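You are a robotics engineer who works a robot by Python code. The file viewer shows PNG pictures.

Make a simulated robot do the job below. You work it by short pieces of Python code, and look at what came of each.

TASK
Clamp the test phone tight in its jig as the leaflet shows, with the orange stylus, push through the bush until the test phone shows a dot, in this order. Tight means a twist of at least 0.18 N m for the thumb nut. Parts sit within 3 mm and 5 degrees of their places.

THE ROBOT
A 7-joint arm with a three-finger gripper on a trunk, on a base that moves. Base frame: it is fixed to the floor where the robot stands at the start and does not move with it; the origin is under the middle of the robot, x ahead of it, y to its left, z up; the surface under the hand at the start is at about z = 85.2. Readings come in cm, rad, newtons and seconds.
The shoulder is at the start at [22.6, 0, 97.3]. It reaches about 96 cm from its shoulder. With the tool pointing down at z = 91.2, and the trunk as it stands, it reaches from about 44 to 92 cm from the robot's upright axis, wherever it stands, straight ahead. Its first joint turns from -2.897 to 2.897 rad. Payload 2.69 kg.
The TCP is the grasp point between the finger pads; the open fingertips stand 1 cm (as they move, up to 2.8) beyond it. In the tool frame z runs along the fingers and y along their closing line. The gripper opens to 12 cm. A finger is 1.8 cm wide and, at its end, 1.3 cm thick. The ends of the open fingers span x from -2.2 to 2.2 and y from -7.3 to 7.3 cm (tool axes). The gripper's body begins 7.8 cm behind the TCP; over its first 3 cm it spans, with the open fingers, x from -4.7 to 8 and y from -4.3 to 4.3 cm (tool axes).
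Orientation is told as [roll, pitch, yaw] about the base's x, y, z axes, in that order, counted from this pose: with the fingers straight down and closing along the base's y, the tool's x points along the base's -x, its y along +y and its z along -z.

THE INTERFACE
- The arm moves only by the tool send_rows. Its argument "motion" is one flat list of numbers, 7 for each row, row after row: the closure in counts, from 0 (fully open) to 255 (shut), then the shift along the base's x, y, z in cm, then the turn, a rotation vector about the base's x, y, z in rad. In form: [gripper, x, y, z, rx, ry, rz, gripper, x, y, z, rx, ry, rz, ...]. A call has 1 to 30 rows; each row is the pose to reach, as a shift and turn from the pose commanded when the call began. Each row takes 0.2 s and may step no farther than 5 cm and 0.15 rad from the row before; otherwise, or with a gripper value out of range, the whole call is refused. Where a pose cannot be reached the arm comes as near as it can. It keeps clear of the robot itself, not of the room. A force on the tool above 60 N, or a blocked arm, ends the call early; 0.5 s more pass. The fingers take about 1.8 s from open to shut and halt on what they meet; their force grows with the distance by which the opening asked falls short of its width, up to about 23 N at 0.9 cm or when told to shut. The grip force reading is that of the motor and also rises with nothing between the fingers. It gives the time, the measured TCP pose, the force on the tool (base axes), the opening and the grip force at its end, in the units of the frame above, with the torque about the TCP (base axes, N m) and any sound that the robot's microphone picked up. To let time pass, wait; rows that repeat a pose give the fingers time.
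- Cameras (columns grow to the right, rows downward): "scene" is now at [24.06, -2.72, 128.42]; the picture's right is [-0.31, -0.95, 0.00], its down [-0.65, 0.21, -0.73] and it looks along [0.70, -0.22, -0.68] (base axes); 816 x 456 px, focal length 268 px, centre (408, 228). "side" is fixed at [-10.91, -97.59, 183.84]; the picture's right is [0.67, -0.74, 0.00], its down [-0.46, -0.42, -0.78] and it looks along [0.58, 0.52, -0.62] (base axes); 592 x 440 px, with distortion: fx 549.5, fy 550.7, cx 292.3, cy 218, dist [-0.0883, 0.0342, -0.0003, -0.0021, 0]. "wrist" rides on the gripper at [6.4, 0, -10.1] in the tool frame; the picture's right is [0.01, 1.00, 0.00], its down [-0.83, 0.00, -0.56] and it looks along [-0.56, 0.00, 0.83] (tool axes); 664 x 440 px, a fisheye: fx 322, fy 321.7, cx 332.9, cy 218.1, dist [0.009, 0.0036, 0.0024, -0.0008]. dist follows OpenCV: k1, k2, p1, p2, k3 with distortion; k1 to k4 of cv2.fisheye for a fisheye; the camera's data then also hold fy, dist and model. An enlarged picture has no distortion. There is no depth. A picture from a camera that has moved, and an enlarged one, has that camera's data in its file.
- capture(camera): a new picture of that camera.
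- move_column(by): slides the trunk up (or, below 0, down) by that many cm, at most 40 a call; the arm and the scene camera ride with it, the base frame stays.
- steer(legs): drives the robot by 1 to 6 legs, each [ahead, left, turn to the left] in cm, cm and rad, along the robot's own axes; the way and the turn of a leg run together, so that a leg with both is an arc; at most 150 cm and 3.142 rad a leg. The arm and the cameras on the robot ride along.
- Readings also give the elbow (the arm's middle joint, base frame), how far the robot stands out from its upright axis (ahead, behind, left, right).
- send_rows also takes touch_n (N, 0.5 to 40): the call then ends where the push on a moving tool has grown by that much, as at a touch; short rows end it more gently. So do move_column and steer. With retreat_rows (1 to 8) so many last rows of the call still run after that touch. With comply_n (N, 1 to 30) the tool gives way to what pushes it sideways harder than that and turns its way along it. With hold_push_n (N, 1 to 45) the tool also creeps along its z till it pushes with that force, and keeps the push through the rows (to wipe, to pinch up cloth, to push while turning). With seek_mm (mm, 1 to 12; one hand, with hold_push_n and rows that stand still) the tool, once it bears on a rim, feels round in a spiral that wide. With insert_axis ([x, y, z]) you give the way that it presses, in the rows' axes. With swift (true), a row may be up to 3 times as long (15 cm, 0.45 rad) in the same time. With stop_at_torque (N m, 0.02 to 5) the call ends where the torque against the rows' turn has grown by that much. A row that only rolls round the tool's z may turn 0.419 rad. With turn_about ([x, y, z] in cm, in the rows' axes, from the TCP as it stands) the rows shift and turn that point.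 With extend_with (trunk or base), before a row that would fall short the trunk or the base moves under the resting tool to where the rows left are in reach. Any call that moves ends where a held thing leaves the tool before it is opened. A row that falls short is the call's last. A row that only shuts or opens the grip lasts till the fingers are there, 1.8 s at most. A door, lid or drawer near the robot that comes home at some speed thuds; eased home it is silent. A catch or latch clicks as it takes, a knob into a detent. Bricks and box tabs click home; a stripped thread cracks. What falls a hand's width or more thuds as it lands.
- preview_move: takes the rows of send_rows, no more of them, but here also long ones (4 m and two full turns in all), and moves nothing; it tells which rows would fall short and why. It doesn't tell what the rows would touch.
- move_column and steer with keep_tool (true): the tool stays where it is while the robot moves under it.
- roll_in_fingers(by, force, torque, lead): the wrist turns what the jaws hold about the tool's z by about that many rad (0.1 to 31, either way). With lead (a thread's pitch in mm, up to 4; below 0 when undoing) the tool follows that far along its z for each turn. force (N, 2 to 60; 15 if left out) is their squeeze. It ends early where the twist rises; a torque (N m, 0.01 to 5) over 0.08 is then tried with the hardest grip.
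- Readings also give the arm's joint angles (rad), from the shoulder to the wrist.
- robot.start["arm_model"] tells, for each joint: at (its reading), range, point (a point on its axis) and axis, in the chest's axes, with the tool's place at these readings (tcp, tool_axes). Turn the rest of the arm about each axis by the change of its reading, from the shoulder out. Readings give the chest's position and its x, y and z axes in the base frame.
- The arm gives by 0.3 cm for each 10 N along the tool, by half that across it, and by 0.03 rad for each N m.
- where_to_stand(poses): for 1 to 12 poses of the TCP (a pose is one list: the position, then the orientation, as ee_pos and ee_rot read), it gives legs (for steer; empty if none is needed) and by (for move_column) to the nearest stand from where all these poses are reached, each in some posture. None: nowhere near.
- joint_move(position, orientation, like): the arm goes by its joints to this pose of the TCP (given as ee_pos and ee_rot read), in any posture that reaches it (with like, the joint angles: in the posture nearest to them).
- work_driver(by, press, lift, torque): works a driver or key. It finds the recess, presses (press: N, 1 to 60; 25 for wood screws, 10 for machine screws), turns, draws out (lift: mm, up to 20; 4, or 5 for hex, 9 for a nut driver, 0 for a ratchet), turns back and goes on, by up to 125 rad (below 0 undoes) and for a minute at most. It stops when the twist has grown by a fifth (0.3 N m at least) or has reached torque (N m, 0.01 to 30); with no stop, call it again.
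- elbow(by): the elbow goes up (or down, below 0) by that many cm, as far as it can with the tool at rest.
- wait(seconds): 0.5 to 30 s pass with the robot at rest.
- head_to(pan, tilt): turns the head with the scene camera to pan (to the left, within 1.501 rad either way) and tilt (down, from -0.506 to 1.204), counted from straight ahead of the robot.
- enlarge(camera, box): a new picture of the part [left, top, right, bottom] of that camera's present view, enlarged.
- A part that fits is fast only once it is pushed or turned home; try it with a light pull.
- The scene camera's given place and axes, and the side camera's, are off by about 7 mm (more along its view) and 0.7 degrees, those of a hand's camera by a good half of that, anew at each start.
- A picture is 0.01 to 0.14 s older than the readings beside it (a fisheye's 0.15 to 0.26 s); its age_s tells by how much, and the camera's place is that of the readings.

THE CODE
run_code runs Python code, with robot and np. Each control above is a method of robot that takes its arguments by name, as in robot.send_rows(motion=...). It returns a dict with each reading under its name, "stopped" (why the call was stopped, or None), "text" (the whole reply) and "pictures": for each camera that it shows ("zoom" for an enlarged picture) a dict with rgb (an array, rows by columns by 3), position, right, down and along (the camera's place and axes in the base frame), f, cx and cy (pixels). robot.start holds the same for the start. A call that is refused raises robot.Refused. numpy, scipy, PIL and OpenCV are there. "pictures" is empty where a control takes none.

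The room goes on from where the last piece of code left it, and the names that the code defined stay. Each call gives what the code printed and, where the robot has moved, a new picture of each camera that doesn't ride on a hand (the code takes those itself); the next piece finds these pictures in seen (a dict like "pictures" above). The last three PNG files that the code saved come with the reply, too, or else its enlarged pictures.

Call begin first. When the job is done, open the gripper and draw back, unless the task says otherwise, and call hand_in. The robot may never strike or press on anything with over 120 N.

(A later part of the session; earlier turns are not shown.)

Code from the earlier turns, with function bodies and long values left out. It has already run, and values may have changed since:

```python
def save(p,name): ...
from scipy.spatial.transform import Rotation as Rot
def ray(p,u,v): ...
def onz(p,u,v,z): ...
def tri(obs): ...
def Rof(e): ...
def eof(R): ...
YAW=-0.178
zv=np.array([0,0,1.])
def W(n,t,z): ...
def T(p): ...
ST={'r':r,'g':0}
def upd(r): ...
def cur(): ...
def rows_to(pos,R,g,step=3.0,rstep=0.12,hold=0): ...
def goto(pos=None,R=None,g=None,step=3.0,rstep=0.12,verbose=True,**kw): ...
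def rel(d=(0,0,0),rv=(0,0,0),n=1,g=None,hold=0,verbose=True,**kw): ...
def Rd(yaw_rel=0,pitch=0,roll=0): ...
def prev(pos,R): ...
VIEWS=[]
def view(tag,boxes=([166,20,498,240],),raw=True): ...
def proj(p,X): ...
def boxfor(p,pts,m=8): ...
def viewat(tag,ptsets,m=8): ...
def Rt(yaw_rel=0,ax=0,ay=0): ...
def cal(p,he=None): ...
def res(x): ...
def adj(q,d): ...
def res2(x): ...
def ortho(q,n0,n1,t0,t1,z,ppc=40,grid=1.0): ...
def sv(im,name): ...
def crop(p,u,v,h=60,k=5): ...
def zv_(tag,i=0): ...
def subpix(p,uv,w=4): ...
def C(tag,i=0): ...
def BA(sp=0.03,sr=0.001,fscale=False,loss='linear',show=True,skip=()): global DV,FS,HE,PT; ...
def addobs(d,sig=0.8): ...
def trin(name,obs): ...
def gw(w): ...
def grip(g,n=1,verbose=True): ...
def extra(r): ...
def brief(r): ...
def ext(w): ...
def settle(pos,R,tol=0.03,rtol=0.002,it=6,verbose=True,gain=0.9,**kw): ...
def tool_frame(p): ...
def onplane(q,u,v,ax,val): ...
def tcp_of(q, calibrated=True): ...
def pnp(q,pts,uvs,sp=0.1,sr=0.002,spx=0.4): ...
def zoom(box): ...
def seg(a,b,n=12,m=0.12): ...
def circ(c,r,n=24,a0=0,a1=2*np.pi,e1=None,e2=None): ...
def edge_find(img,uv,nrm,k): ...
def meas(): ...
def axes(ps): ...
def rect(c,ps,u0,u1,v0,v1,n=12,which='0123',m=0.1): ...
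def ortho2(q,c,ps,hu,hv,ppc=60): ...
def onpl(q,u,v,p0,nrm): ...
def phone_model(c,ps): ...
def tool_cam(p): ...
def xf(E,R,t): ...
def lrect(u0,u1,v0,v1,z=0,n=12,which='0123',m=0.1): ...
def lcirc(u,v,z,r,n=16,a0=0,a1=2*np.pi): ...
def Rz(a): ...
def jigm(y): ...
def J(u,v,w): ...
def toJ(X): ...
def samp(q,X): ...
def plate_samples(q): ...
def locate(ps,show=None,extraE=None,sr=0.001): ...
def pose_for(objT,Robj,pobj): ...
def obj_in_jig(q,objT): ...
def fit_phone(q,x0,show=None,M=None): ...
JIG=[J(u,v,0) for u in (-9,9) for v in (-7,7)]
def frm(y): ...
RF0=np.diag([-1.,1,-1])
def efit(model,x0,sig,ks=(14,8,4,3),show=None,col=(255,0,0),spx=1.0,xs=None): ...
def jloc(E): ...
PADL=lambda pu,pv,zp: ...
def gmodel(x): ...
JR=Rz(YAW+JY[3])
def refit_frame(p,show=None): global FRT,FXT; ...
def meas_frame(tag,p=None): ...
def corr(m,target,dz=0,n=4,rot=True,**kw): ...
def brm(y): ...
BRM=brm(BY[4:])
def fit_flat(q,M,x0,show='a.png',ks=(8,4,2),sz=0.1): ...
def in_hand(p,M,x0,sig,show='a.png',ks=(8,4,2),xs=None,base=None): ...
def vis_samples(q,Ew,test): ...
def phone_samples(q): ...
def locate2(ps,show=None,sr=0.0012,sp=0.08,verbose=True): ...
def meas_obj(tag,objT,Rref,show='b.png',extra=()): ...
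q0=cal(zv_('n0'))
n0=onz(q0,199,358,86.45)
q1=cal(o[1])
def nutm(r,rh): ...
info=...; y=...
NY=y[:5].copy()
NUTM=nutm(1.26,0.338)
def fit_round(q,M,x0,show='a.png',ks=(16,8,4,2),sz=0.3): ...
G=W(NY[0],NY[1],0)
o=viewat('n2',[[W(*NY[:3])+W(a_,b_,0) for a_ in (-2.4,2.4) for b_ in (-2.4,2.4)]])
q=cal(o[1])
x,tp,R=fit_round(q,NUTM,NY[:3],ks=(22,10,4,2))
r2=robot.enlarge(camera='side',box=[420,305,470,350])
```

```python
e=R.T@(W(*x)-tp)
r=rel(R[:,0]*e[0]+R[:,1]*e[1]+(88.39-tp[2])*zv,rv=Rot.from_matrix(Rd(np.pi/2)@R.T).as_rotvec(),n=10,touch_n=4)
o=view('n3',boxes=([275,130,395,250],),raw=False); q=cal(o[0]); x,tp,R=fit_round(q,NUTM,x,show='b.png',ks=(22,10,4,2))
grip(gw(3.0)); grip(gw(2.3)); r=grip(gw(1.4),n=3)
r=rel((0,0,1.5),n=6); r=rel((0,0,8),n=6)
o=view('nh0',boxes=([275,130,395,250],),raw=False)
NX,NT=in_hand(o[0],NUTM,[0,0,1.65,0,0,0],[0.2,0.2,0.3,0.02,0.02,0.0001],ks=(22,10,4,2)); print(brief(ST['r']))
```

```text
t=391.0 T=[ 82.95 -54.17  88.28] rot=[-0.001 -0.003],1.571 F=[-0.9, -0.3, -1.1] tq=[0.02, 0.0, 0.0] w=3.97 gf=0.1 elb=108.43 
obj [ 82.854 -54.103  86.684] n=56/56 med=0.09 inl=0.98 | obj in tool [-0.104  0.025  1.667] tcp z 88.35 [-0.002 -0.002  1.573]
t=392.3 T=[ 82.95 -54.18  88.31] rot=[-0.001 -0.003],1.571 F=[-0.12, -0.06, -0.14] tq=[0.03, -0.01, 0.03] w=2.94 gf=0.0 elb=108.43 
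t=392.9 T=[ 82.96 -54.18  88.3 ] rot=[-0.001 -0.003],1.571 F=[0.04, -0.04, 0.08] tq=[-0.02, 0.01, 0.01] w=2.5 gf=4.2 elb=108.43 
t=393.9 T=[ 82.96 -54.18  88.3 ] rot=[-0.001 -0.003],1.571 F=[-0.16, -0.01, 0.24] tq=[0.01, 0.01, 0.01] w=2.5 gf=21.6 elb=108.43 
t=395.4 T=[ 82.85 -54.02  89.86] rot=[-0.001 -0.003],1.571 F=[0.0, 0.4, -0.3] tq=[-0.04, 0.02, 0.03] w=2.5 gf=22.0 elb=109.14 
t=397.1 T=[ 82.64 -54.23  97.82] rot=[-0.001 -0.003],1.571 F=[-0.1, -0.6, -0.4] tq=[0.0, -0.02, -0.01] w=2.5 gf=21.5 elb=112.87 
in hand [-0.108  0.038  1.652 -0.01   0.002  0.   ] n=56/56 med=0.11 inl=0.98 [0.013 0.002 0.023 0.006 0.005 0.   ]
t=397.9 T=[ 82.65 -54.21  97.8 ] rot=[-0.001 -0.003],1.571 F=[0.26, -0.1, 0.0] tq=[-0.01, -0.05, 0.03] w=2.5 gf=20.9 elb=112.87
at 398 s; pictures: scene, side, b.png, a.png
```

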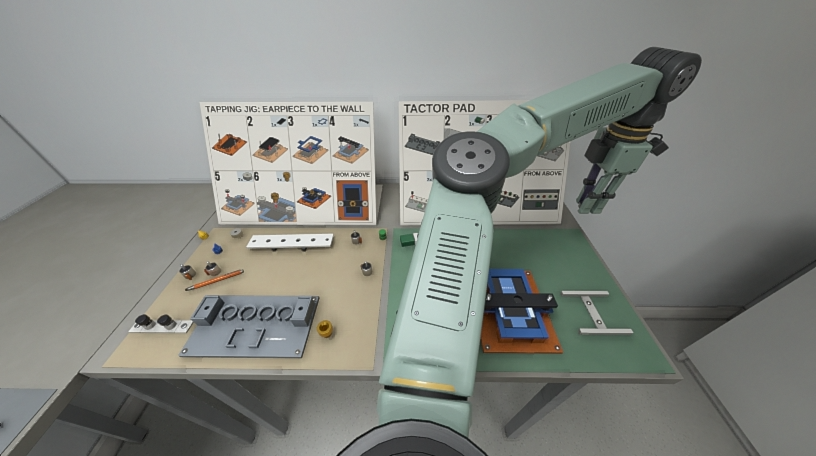

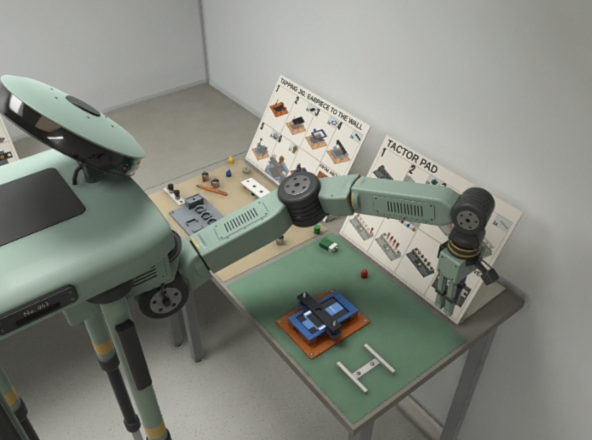

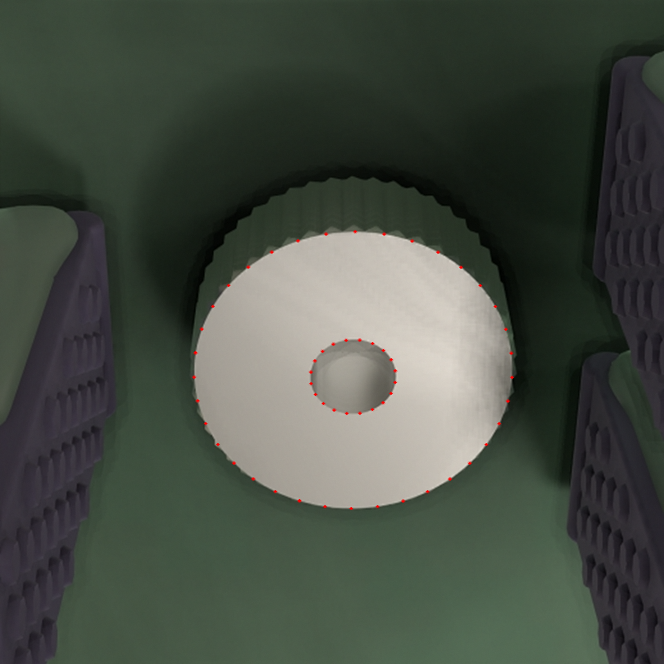

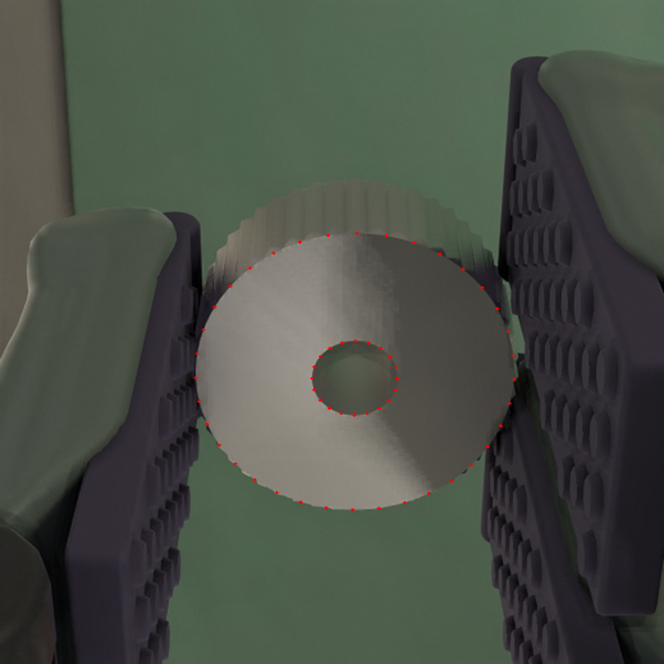

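```python
NX,NT=in_hand(o[0],NUTM,[0,0,1.65,0,0,0],[0.2,0.2,0.3,0.002,0.002,0.0001],ks=(22,10,4,2))
SRJ=(-1.325,-5.385); SLJ=(-1.325,5.385)
RN=JR@Rz(np.pi)
pf,Rf=pose_for(NT,RN,J(*SRJ,5.83+1.35)); print(T(pf),eof(Rf))
goto(W(70,-44,100),Rd(np.pi*0.75),step=2.5)
goto(pf+zv*4,Rf,step=2)
goto(pf+zv*1.0,Rf,step=0.5,touch_n=3)
m,q=meas_obj('nh1',NT,RN); print(ST['r']['joint angles'])
r2=robot.enlarge(camera='side',box=[300,290,370,350]); save(r2['pictures']['zoom'],'c.png')
```

```text
in hand [-0.108  0.039  1.652 -0.001  0.     0.   ] n=56/56 med=0.20 inl=0.96 [0.009 0.002 0.016 0.002 0.002 0.   ]
[ 62.407 -39.909  94.703] [-0.001 -0.     2.949]
t=399.7 T=[ 70.08 -43.97  99.99] rot=[0.006 0.001],2.364 F=[0.4, 0.6, -0.1] tq=[0.02, 0.0, 0.0] w=2.5 gf=21.6 elb=115.85 
t=401.4 T=[ 62.33 -39.87  98.79] rot=[-0.006 -0.001],3.120 F=[0.3, 0.2, -0.1] tq=[0.01, 0.01, 0.02] w=2.5 gf=21.2 elb=116.89 
t=403.3 T=[ 62.6  -39.98  95.6 ] rot=[ 0.    -0.003],3.128 F=[-0.8, 0.1, -0.3] tq=[-0.01, 0.0, 0.01] w=2.5 gf=21.6 elb=115.43 
locate2 [12, 40, 22, 30, 22] med=0.10 inl=1.00 d [0.087 0.002 0.013] [ 0.843 -1.197  0.436]
obj in jig [-1.23  -5.519  8.086] [-0.004  0.004  0.   ] | t=404.1 T=[ 62.61 -39.98  95.58] rot=[ 0.    -0.003],3.128 F=[0.04, 0.09, -0.25] tq=[-0.04, 0.01, 0.03] w=2.5 gf=21.4 elb=115.43 
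[-0.438, 1.95, 1.269, 2.086, 1.091, 1.627, -1.707]
at 404 s; pictures: scene, side, a.png, b.png, c.png
```

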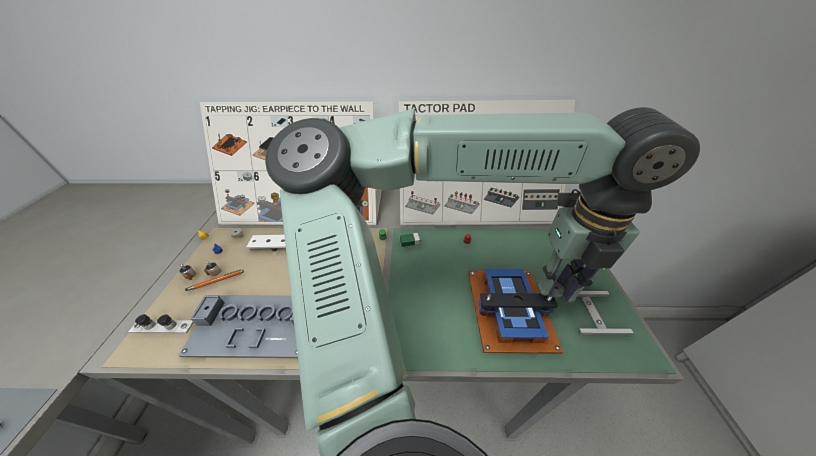

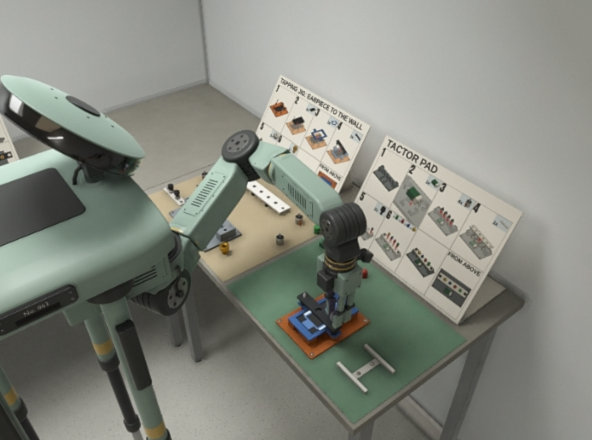

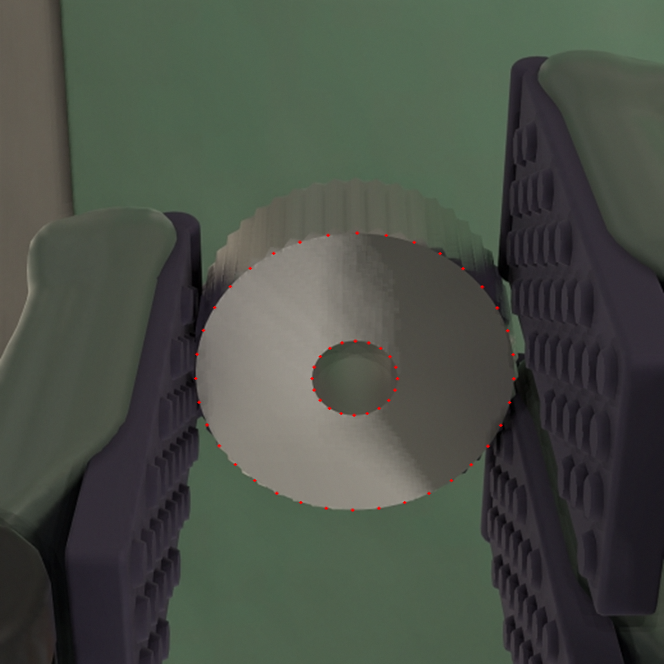

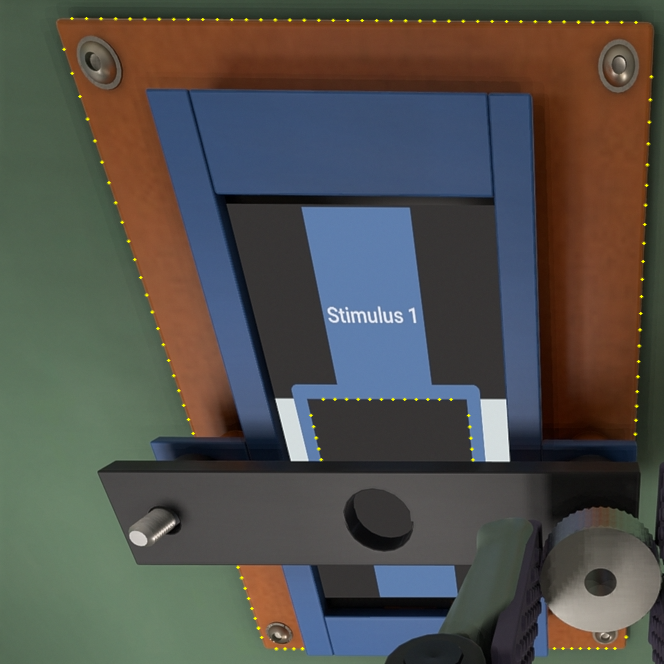

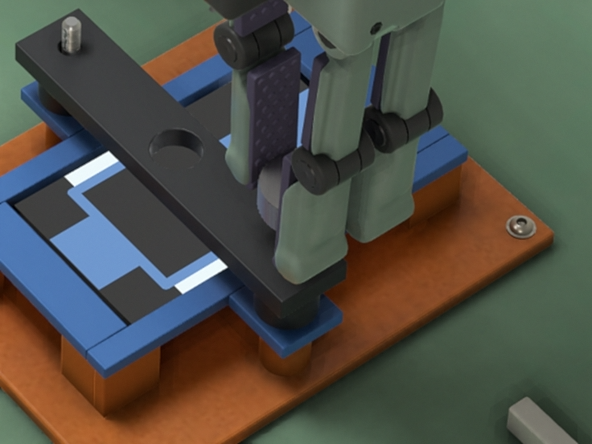

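```python
r=corr(m,SRJ,dz=-0.55,n=6,touch_n=3)
m,q=meas_obj('nh2',NT,RN)
for k in range(3):
    if np.hypot(m[0][0]-SRJ[0],m[0][1]-SRJ[1])<0.04: break
    r=corr(m,SRJ,dz=0,n=2,rot=False,hold=1,touch_n=3); m,q=meas_obj(f'nh3{k}',NT,RN)
r2=robot.enlarge(camera='scene',box=[520,270,600,320]); save(r2['pictures']['zoom'],'c.png')
```

```text
t=405.6 T=[ 62.43 -39.88  95.2 ] rot=[0.001 0.006],3.129 F=[0.2, 0.3, 0.4] tq=[0.02, 0.03, -0.01] w=2.5 gf=21.4 elb=115.26 
locate2 [12, 21, 25, 30, 22] med=0.06 inl=1.00 d [0.02  0.014 0.085] [ 0.585  0.007 -0.754]
obj in jig [-1.301 -5.291  7.603] [-0.002 -0.005  0.001] | t=406.4 T=[ 62.4  -39.89  95.21] rot=[0.001 0.006],3.129 F=[0.08, 0.04, -0.33] tq=[-0.01, 0.02, -0.01] w=2.5 gf=21.3 elb=115.26 
t=407.2 T=[ 62.54 -39.85  95.08] rot=[0.001 0.006],3.129 F=[-0.5, -0.2, -0.2] tq=[0.06, 0.0, 0.0] w=2.5 gf=21.6 elb=115.31 
locate2 [12, 11, 24, 30, 22] med=0.07 inl=1.00 d [-0.002  0.027 -0.029] [ 0.183 -0.285  1.06 ]
obj in jig [-1.299 -5.392  7.598] [-0.002 -0.005  0.   ] | t=408.0 T=[ 62.55 -39.84  95.08] rot=[0.001 0.006],3.129 F=[0.08, -0.22, -0.38] tq=[-0.03, 0.01, -0.01] w=2.5 gf=21.5 elb=115.31
at 408 s; pictures: scene, side, b.png, c.png
```

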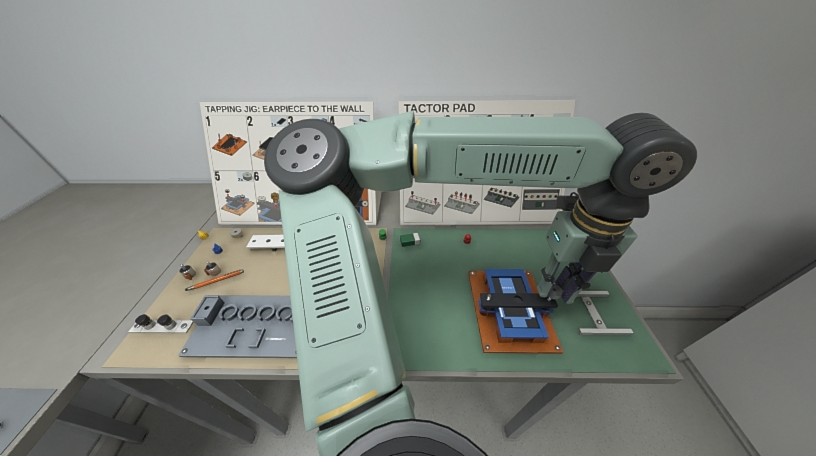

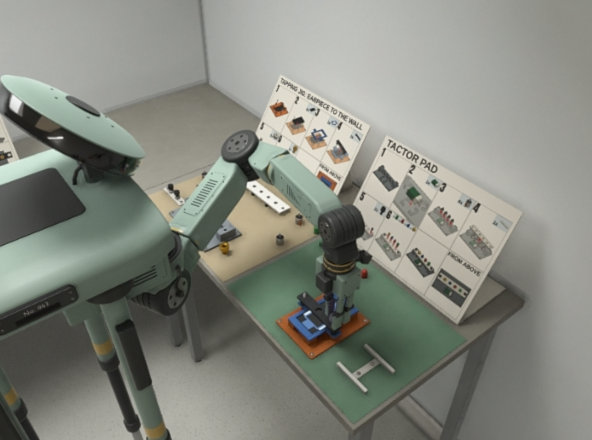

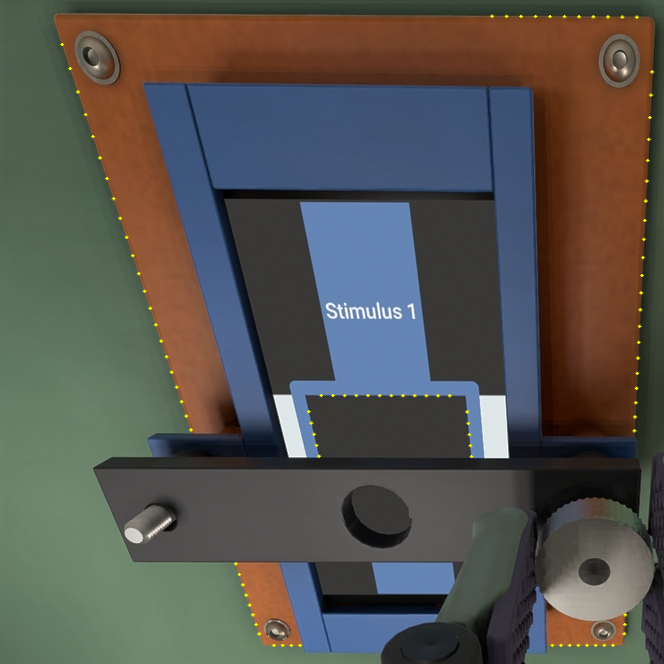

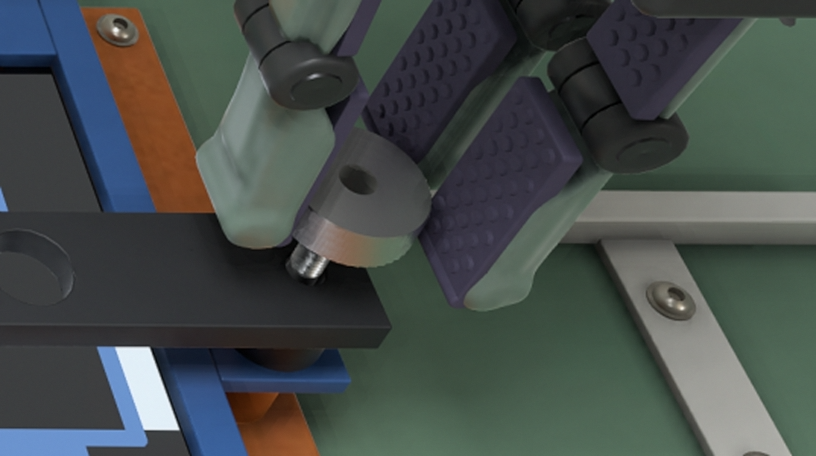

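```python
r=rel(-1.0*zv,n=25,touch_n=3)
m,q=meas_obj('nh4',NT,RN)
p=zoom([275,130,395,250]); NX2,NT2=in_hand(p,NUTM,NX,[0.2,0.2,0.3,0.02,0.02,0.0001],ks=(10,4,2))
r2=robot.enlarge(camera='scene',box=[520,270,600,320]); save(r2['pictures']['zoom'],'c.png')
```

```text
t=413.3 T=[ 62.39 -39.82  94.07] rot=[-0.001  0.004],3.129 F=[-0.4, -0.3, 0.0] tq=[-0.01, 0.01, 0.04] w=2.5 gf=21.3 elb=115.1 
locate2 [11, 40, 26, 29, 22] med=0.09 inl=1.00 d [ 0.075 -0.001  0.022] [-0.098  0.15  -0.885]
obj in jig [-1.305 -5.406  6.627] [-0.001 -0.005  0.   ] | t=414.1 T=[ 62.38 -39.82  94.07] rot=[0.001 0.006],3.129 F=[-0.45, 0.43, -0.58] tq=[0.03, 0.03, -0.01] w=2.5 gf=21.8 elb=115.1 
in hand [-0.098  0.038  1.639 -0.009  0.004  0.   ] n=56/56 med=0.13 inl=0.93 [0.014 0.002 0.026 0.005 0.006 0.   ]
at 414 s; pictures: scene, side, b.png, a.png, c.png
```

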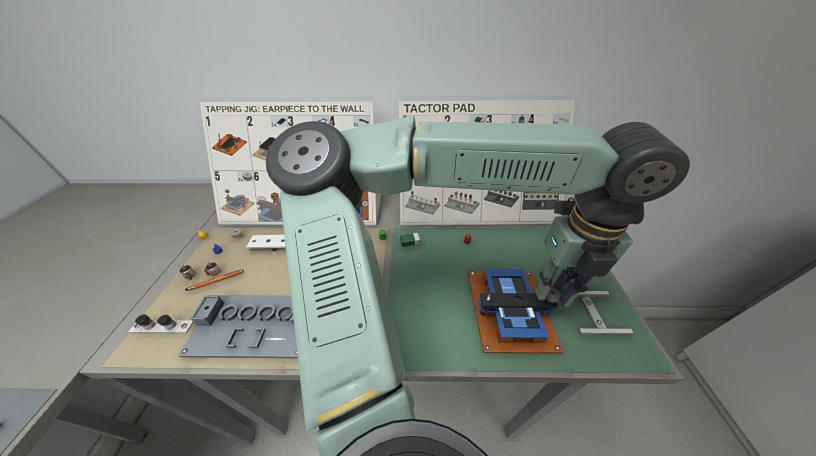

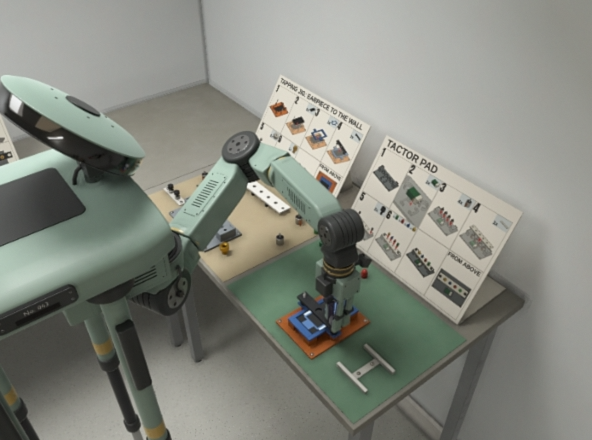

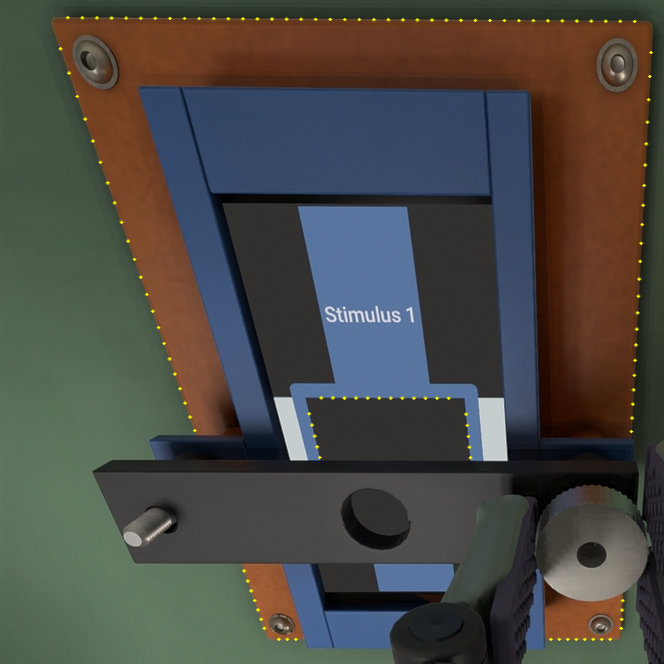

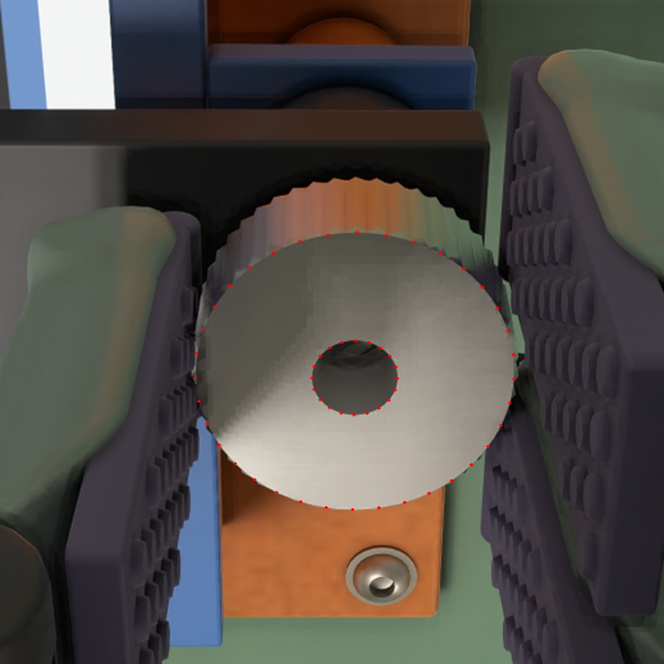

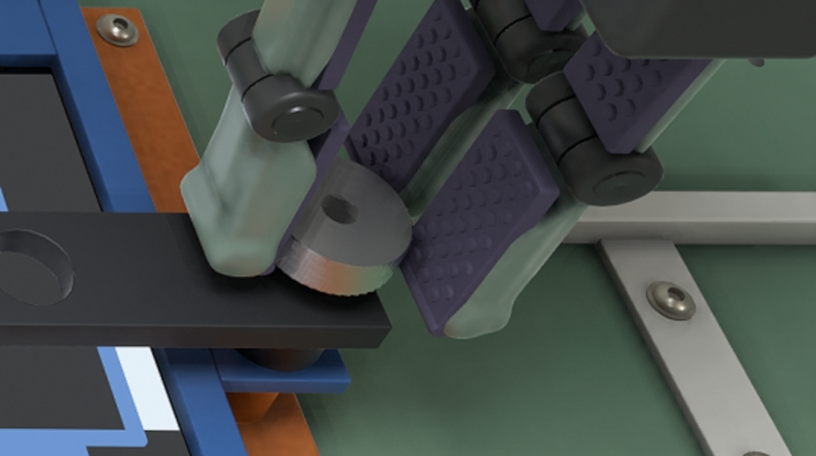

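```python
r=rel(-0.6*zv,n=20,touch_n=3)
m,q=meas_obj('nh5',NT,RN)
r2=robot.enlarge(camera='scene',box=[520,270,600,320]); save(r2['pictures']['zoom'],'c.png')
```

```text
t=416.1 T=[ 62.36 -39.78  94.13] rot=[-0.001  0.004],3.129 F=[-0.5, 0.1, -0.1] tq=[0.09, -0.01, 0.01] w=2.5 gf=21.8 elb=114.91 stopped in row 7: the force on the tool changed by as much as was asked; the commanded pose now lies on the row's line, as far along as the tool got
locate2 [11, 40, 26, 29, 22] med=0.09 inl=1.00 d [ 0.049 -0.058  0.036] [ 0.359 -0.998 -0.511]
obj in jig [-1.32  -5.379  6.51 ] [ 0.    -0.004  0.001] | t=416.9 T=[ 62.36 -39.78  94.13] rot=[-0.002  0.003],3.126 F=[0.07, 0.04, -0.15] tq=[0.04, -0.01, 0.0] w=2.5 gf=21.3 elb=114.91
at 417 s; pictures: scene, side, b.png, c.png
```

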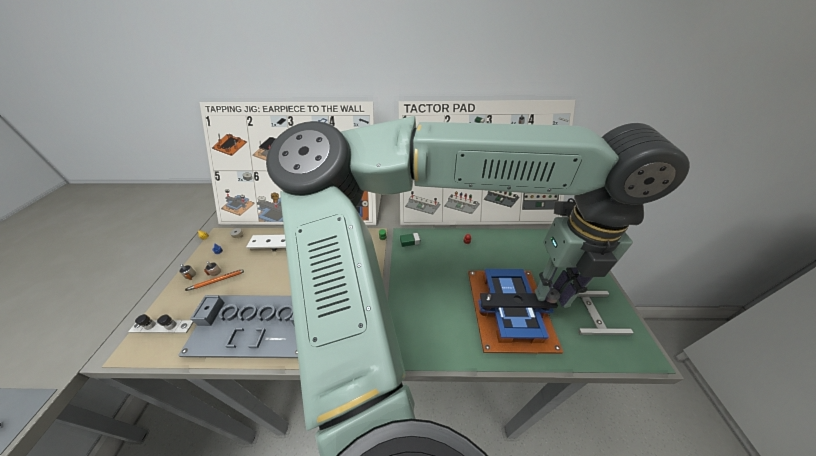

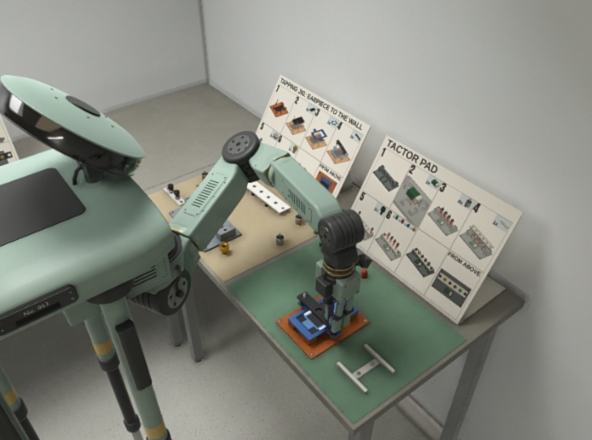

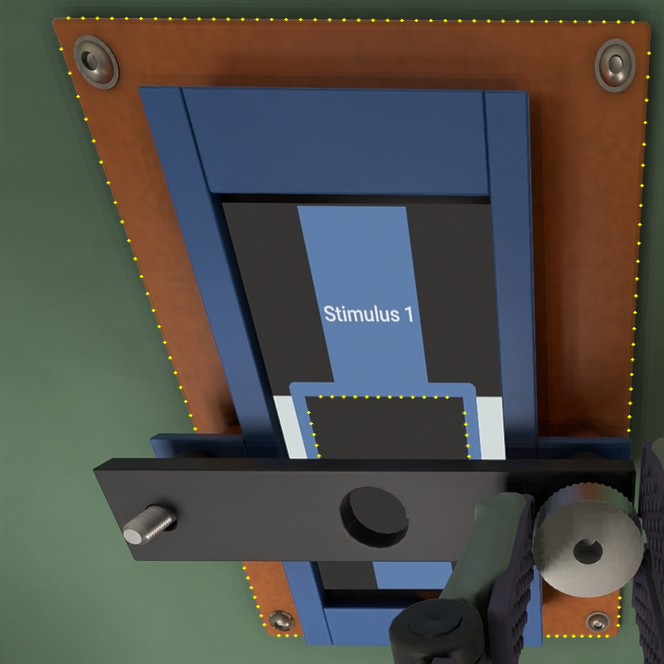

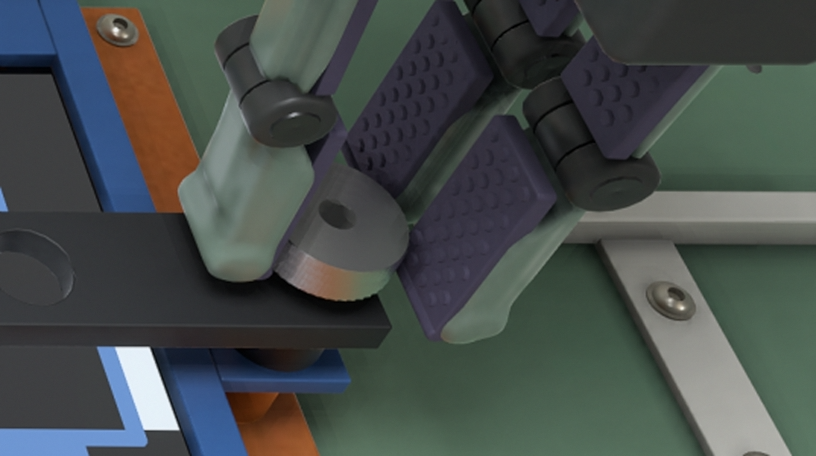

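```python
grip(gw(2.3)); grip(gw(3.3))
TT=(np.eye(3),np.array([0,0,2.0]))
def meas_axis(tag,show='b.png'):
    o=viewat(tag,[JIG],m=6); q=locate2(o[1:2],show=show)[0]; tp,R=tcp_of(q)
    pa=toJ(tp+R[:,2]*2.0); tilt=JR.T@np.cross(-zv,R[:,2])
    p=zoom([275,130,395,250]); qt=tool_cam(p)
    x,info=efit(lambda x:[(qt,xf(NUTM,RF0,x[:3]))],[0,0,1.65],[0.3,0.3,0.4],ks=(22,10,4,2),show='a.png')
    print('axis pt',pa,'tilt',tilt,'nut in tool',x,'nut in jig',toJ(tp+R@x),info,'|',brief(ST['r'])); return pa,tilt,x
pa,tilt,x=meas_axis('na0')
for k in range(4):
    e=np.array([SRJ[0]-pa[0],SRJ[1]-pa[1],0])
    if np.abs(e).max()<0.035: break
    rel(JR@e,-JR@tilt*0.7,n=2,hold=1,verbose=False); pa,tilt,x=meas_axis(f'na1{k}')
```

```text
t=417.5 T=[ 62.36 -39.78  94.13] rot=[-0.002  0.003],3.126 F=[-0.37, 0.07, -0.16] tq=[0.03, 0.03, 0.0] w=2.5 gf=3.4 elb=114.91 
t=418.1 T=[ 62.36 -39.78  94.13] rot=[-0.002  0.003],3.126 F=[-0.06, -0.11, -0.14] tq=[0.01, -0.04, 0.01] w=3.28 gf=0.0 elb=114.91 
locate2 [11, 40, 26, 29, 22] med=0.11 inl=1.00 d [ 0.044 -0.058  0.039] [ 0.365 -0.913 -0.471]
axis pt [-1.214 -5.343  6.165] tilt [ 0.001 -0.004  0.   ] nut in tool [-0.103  0.041  1.661] nut in jig [-1.319 -5.385  6.503] n=56/56 med=0.14 inl=0.95 | t=418.9 T=[ 62.36 -39.78  94.13] rot=[-0.002  0.003],3.126 F=[-0.03, -0.13, 0.46] tq=[0.0, 0.01, -0.05] w=3.28 gf=0.1 elb=114.91 
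locate2 [11, 10, 27, 29, 22] med=0.05 inl=1.00 d [ 0.123 -0.06   0.023] [ 0.036 -0.38  -0.785]
axis pt [-1.314 -5.448  6.158] tilt [ 0.002 -0.004  0.   ] nut in tool [-0.004 -0.061  1.659] nut in jig [-1.32  -5.388  6.499] n=56/56 med=0.11 inl=0.95 | t=420.4 T=[ 62.31 -39.93  94.01] rot=[-0.002  0.003],3.126 F=[0.07, 0.0, -0.27] tq=[-0.02, -0.01, 0.0] w=3.28 gf=0.1 elb=115.11 
locate2 [11, 26, 29, 22] med=0.10 inl=1.00 d [ 0.028 -0.065  0.041] [ 0.063  0.949 -0.585]
axis pt [-1.331 -5.449  6.156] tilt [0.001 0.004 0.   ] nut in tool [-0.016 -0.061  1.692] nut in jig [-1.346 -5.388  6.463] n=56/56 med=0.14 inl=0.95 | t=421.9 T=[ 62.32 -39.94  94.01] rot=[-0.001 -0.004],3.127 F=[0.28, 0.12, -0.11] tq=[0.0, 0.0, 0.01] w=3.28 gf=0.0 elb=114.84 
locate2 [11, 21, 29, 22] med=0.06 inl=1.00 d [ 0.002  0.102 -0.014] [0.786 0.073 0.829]
axis pt [-1.336 -5.347  6.16 ] tilt [0.001 0.004 0.   ] nut in tool [-0.011  0.037  1.689] nut in jig [-1.346 -5.384  6.471] n=56/56 med=0.11 inl=0.96 | t=423.4 T=[ 62.3  -39.78  93.92] rot=[-0.001 -0.004],3.127 F=[-0.05, -0.14, -0.17] tq=[0.0, 0.0, 0.0] w=3.28 gf=0.1 elb=114.8 
locate2 [11, 26, 29, 22] med=0.08 inl=1.00 d [ 0.059 -0.101 -0.12 ] [ 0.041 -0.678 -0.047]
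axis pt [-1.309 -5.353  6.115] tilt [ 0.    -0.004  0.   ] nut in tool [-0.005  0.028  1.604] nut in jig [-1.316 -5.38   6.511] n=56/56 med=0.12 inl=0.96 | t=424.9 T=[ 62.38 -39.86  93.82] rot=[-0.001  0.004],3.128 F=[-0.28, -0.16, 0.16] tq=[0.02, -0.03, 0.02] w=3.28 gf=0.1 elb=114.91
at 425 s; pictures: scene, side, b.png, a.png
```

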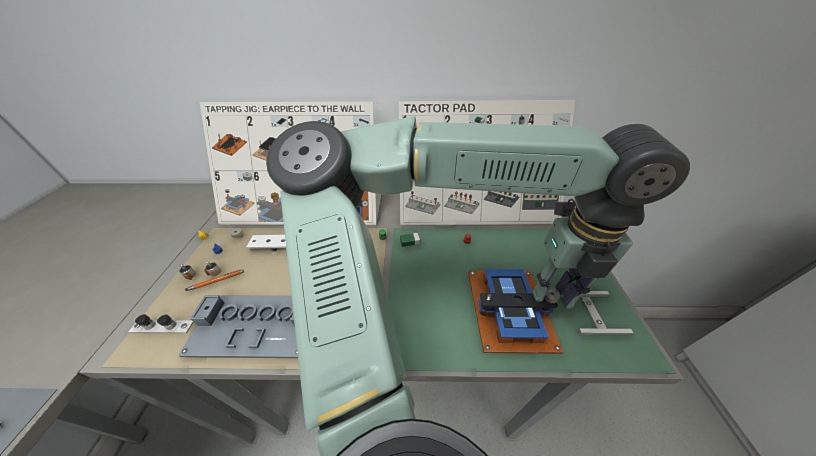

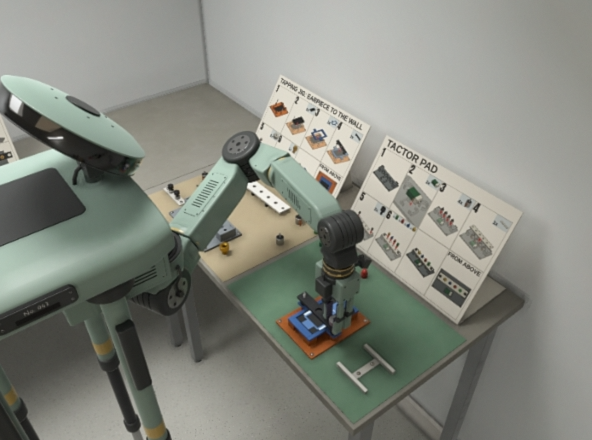

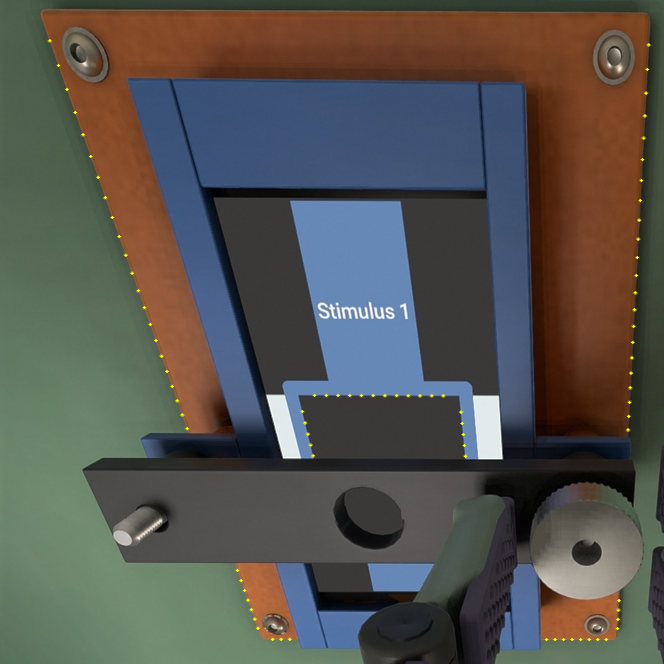

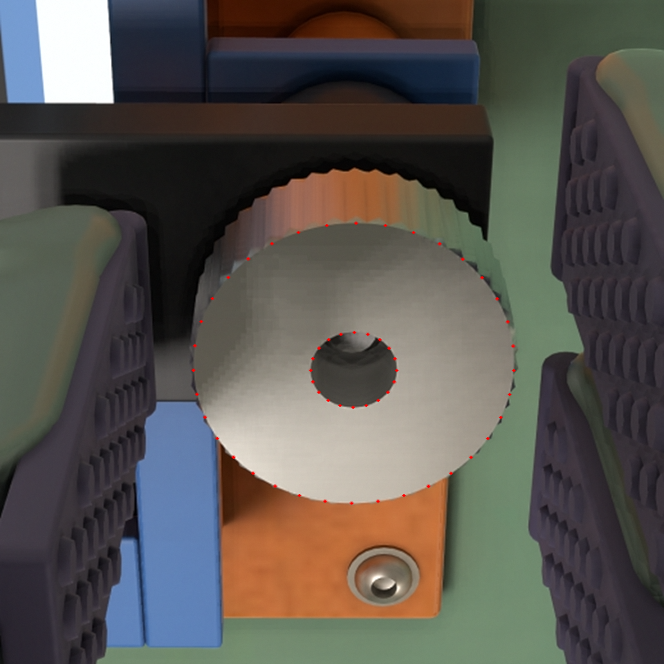

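```python
rel(0.1*zv,n=1,hold=1)
grip(gw(2.3)); grip(gw(1.8),n=2)
def twist(ang,step=0.25,**kw):
    n=int(np.ceil(abs(ang)/step)); g=ST['g']; mot=[]
    _,R=cur(); ax=-zv
    for i in range(1,n+1): mot+=[g,0,0,0]+list(ax*ang*i/n)
    r=upd(robot.send_rows(motion=[float(v) for v in mot],**kw)); print(brief(r),r['joint angles'][6]); return r
try:
    r=twist(3.0,step=0.14,hold_push_n=3,stop_at_torque=0.1)
except robot.Refused as e: print('refused',e)
pa,tilt,x=meas_axis('na2')
```

```text
t=425.4 T=[ 62.35 -39.86  94.03] rot=[-0.001  0.004],3.128 F=[0.0, -0.7, -0.4] tq=[0.0, 0.03, -0.02] w=3.28 gf=0.1 elb=114.91 
t=426.0 T=[ 62.36 -39.84  94.03] rot=[-0.001  0.006],3.128 F=[0.17, 0.35, -0.39] tq=[-0.03, -0.01, 0.0] w=2.53 gf=4.2 elb=114.91 
t=426.8 T=[ 62.36 -39.84  94.03] rot=[-0.001  0.006],3.128 F=[-0.14, 0.39, 0.21] tq=[0.01, 0.01, 0.0] w=2.53 gf=14.3 elb=114.91 
t=431.7 T=[ 62.41 -39.9   94.13] rot=[-0.003  0.003],0.130 F=[1.2, -2.6, 2.7] tq=[-0.15, -0.04, 0.03] w=2.53 gf=15.0 elb=103.05  1.145
locate2 [40, 8, 21, 25, 18] med=0.06 inl=1.00 d [ 0.018  0.035 -0.056] [-0.192  0.04  -0.195]
axis pt [-1.316 -5.424  6.131] tilt [-0.003 -0.002  0.   ] nut in tool [-0.011  0.043  1.698] nut in jig [-1.312 -5.379  6.432] n=56/56 med=0.13 inl=0.91 | t=432.5 T=[ 62.4  -39.9   94.13] rot=[-0.001  0.   ],0.127 F=[2.1, -3.74, 2.39] tq=[-0.11, -0.03, 0.01] w=2.53 gf=15.1 elb=103.13
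at 433 s; pictures: scene, side, b.png, a.png
```

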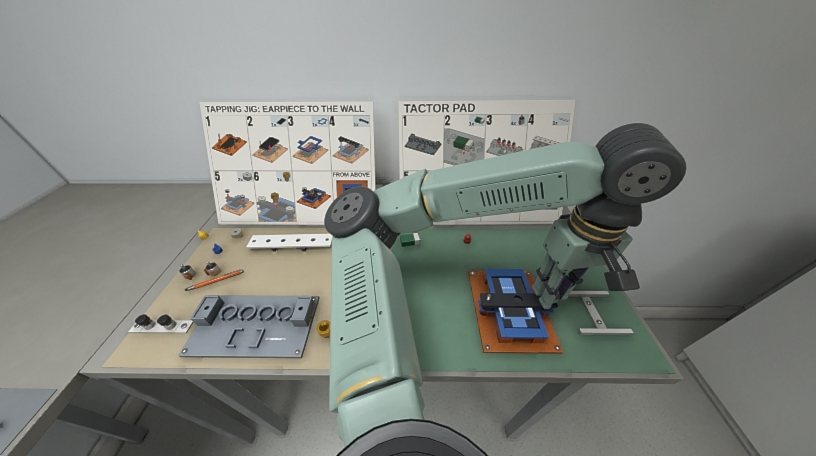

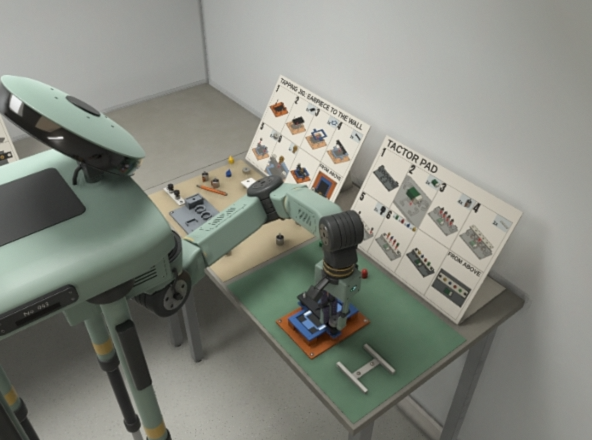

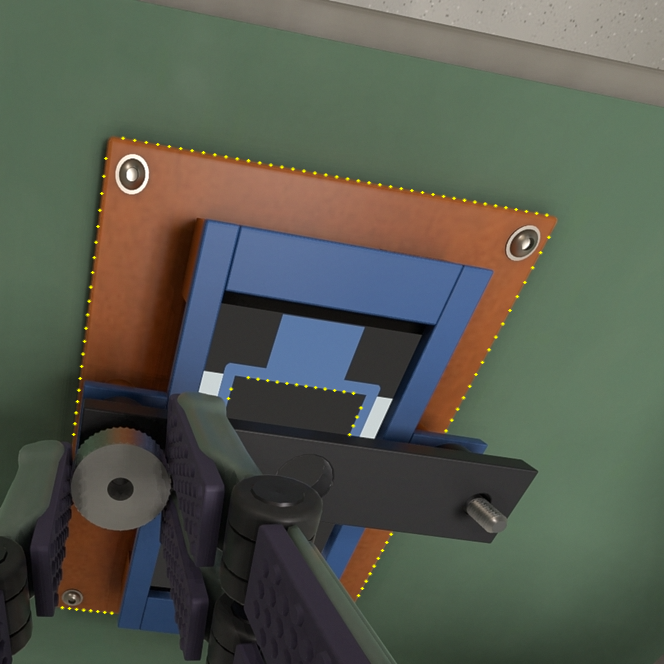

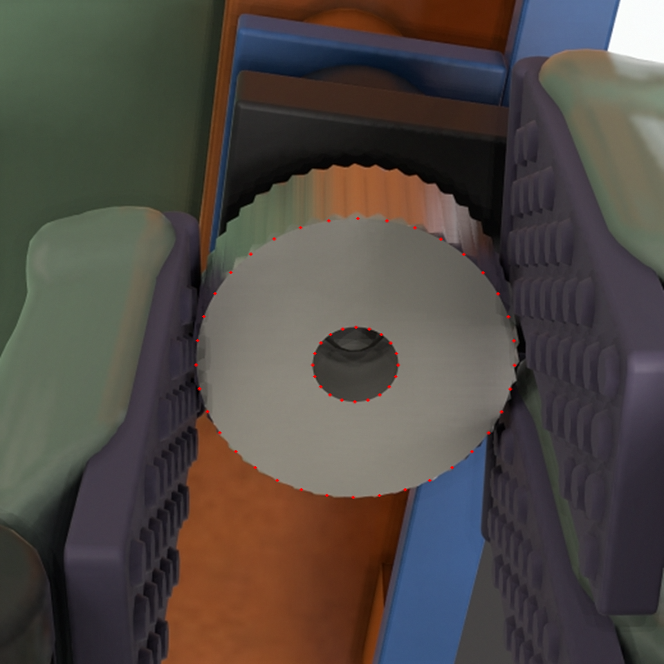

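```python
grip(gw(3.4))
r=upd(robot.elbow(by=11)); print(brief(r),r['joint angles'])
r=twist(-1.45,step=0.3)
pa,tilt,x=meas_axis('na3')
def center_on(S_,tag,tol=0.04,zt=None):
    pa,tilt,x=meas_axis(tag)
    for k in range(4):
        e=np.array([S_[0]-pa[0],S_[1]-pa[1],0 if zt is None else x[2]-zt]); e[2]*=-1
        if np.abs(e[:2]).max()<tol and abs(e[2])<0.08: break
        rel(JR@e*0.9,-JR@tilt*(0.6 if np.abs(tilt).max()>0.005 else 0),n=2,hold=1,verbose=False); pa,tilt,x=meas_axis(f'{tag}_{k}')
    return pa,tilt,x
pa,tilt,x=center_on(SRJ,'na4',zt=1.72)
```

```text
t=433.5 T=[ 62.4  -39.91  94.13] rot=[-0.004  0.001],0.127 F=[-0.04, -0.07, 0.05] tq=[0.01, -0.01, -0.03] w=3.46 gf=0.1 elb=103.13 
t=434.7 T=[ 62.41 -39.85  94.12] rot=[0.002 0.006],0.126 F=[-0.2, 0.3, -0.2] tq=[-0.01, 0.04, -0.02] w=3.46 gf=0.0 elb=113.84  [-0.428, 1.899, 1.278, 2.11, 1.133, 1.641, 1.267]
t=436.2 T=[ 62.35 -39.92  93.86] rot=[0.004 0.005],1.580 F=[-0.7, -0.2, -0.8] tq=[0.02, 0.0, 0.0] w=3.46 gf=0.1 elb=113.19  -0.19
locate2 [12, 40, 28, 21] med=0.10 inl=1.00 d [ 0.007 -0.012  0.045] [ 0.229 -0.414 -0.186]
axis pt [-1.34  -5.306  6.045] tilt [-0.003  0.004  0.   ] nut in tool [-0.015 -0.026  1.577] nut in jig [-1.313 -5.289  6.469] n=56/56 med=0.15 inl=0.98 | t=437.0 T=[ 62.33 -39.91  93.88] rot=[0.004 0.003],1.575 F=[-0.28, 0.14, -0.11] tq=[0.03, 0.05, 0.0] w=3.46 gf=0.1 elb=113.24 
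locate2 [12, 40, 27, 21] med=0.09 inl=1.00 d [ 0.007 -0.01   0.044] [ 0.253 -0.389 -0.371]
axis pt [-1.34  -5.303  6.045] tilt [-0.003  0.004  0.   ] nut in tool [-0.016 -0.026  1.576] nut in jig [-1.313 -5.286  6.468] n=56/56 med=0.14 inl=0.98 | t=437.8 T=[ 62.33 -39.91  93.88] rot=[0.004 0.003],1.575 F=[0.03, -0.05, 0.07] tq=[0.02, 0.01, -0.01] w=3.46 gf=0.0 elb=113.24 
locate2 [13, 40, 28, 21] med=0.10 inl=1.00 d [0.013 0.064 0.037] [ 0.546 -1.324  0.516]
axis pt [-1.338 -5.299  6.256] tilt [-0.005  0.005  0.   ] nut in tool [-0.018 -0.03   1.781] nut in jig [-1.307 -5.278  6.475] n=56/56 med=0.13 inl=0.96 | t=439.2 T=[ 62.28 -39.87  94.13] rot=[0.004 0.003],1.575 F=[-0.42, -0.12, -0.23] tq=[-0.02, -0.01, 0.0] w=3.46 gf=0.0 elb=113.69 
locate2 [12, 40, 29, 21] med=0.12 inl=1.00 d [-0.06  -0.007 -0.025] [ 0.295  0.03  -0.575]
axis pt [-1.44  -5.406  6.249] tilt [-0.004  0.004  0.   ] nut in tool [-0.119 -0.128  1.777] nut in jig [-1.314 -5.283  6.471] n=56/56 med=0.15 inl=0.98 | t=440.9 T=[ 62.24 -40.02  94.13] rot=[0.004 0.003],1.575 F=[-0.1, 0.25, 0.17] tq=[0.0, 0.0, 0.03] w=3.46 gf=0.1 elb=113.7 
locate2 [12, 40, 30, 21] med=0.15 inl=1.00 d [0.034 0.056 0.044] [ 0.833 -0.719 -0.726]
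axis pt [-1.34  -5.396  6.15 ] tilt [-0.005  0.004  0.   ] nut in tool [-0.12  -0.028  1.679] nut in jig [-1.313 -5.274  6.471] n=56/56 med=0.15 inl=0.98 | t=442.4 T=[ 62.28 -39.97  94.01] rot=[0.004 0.003],1.575 F=[-0.09, -0.16, -0.12] tq=[0.0, 0.0, 0.03] w=3.46 gf=0.1 elb=113.79
at 442 s; pictures: scene, side, b.png, a.png
```

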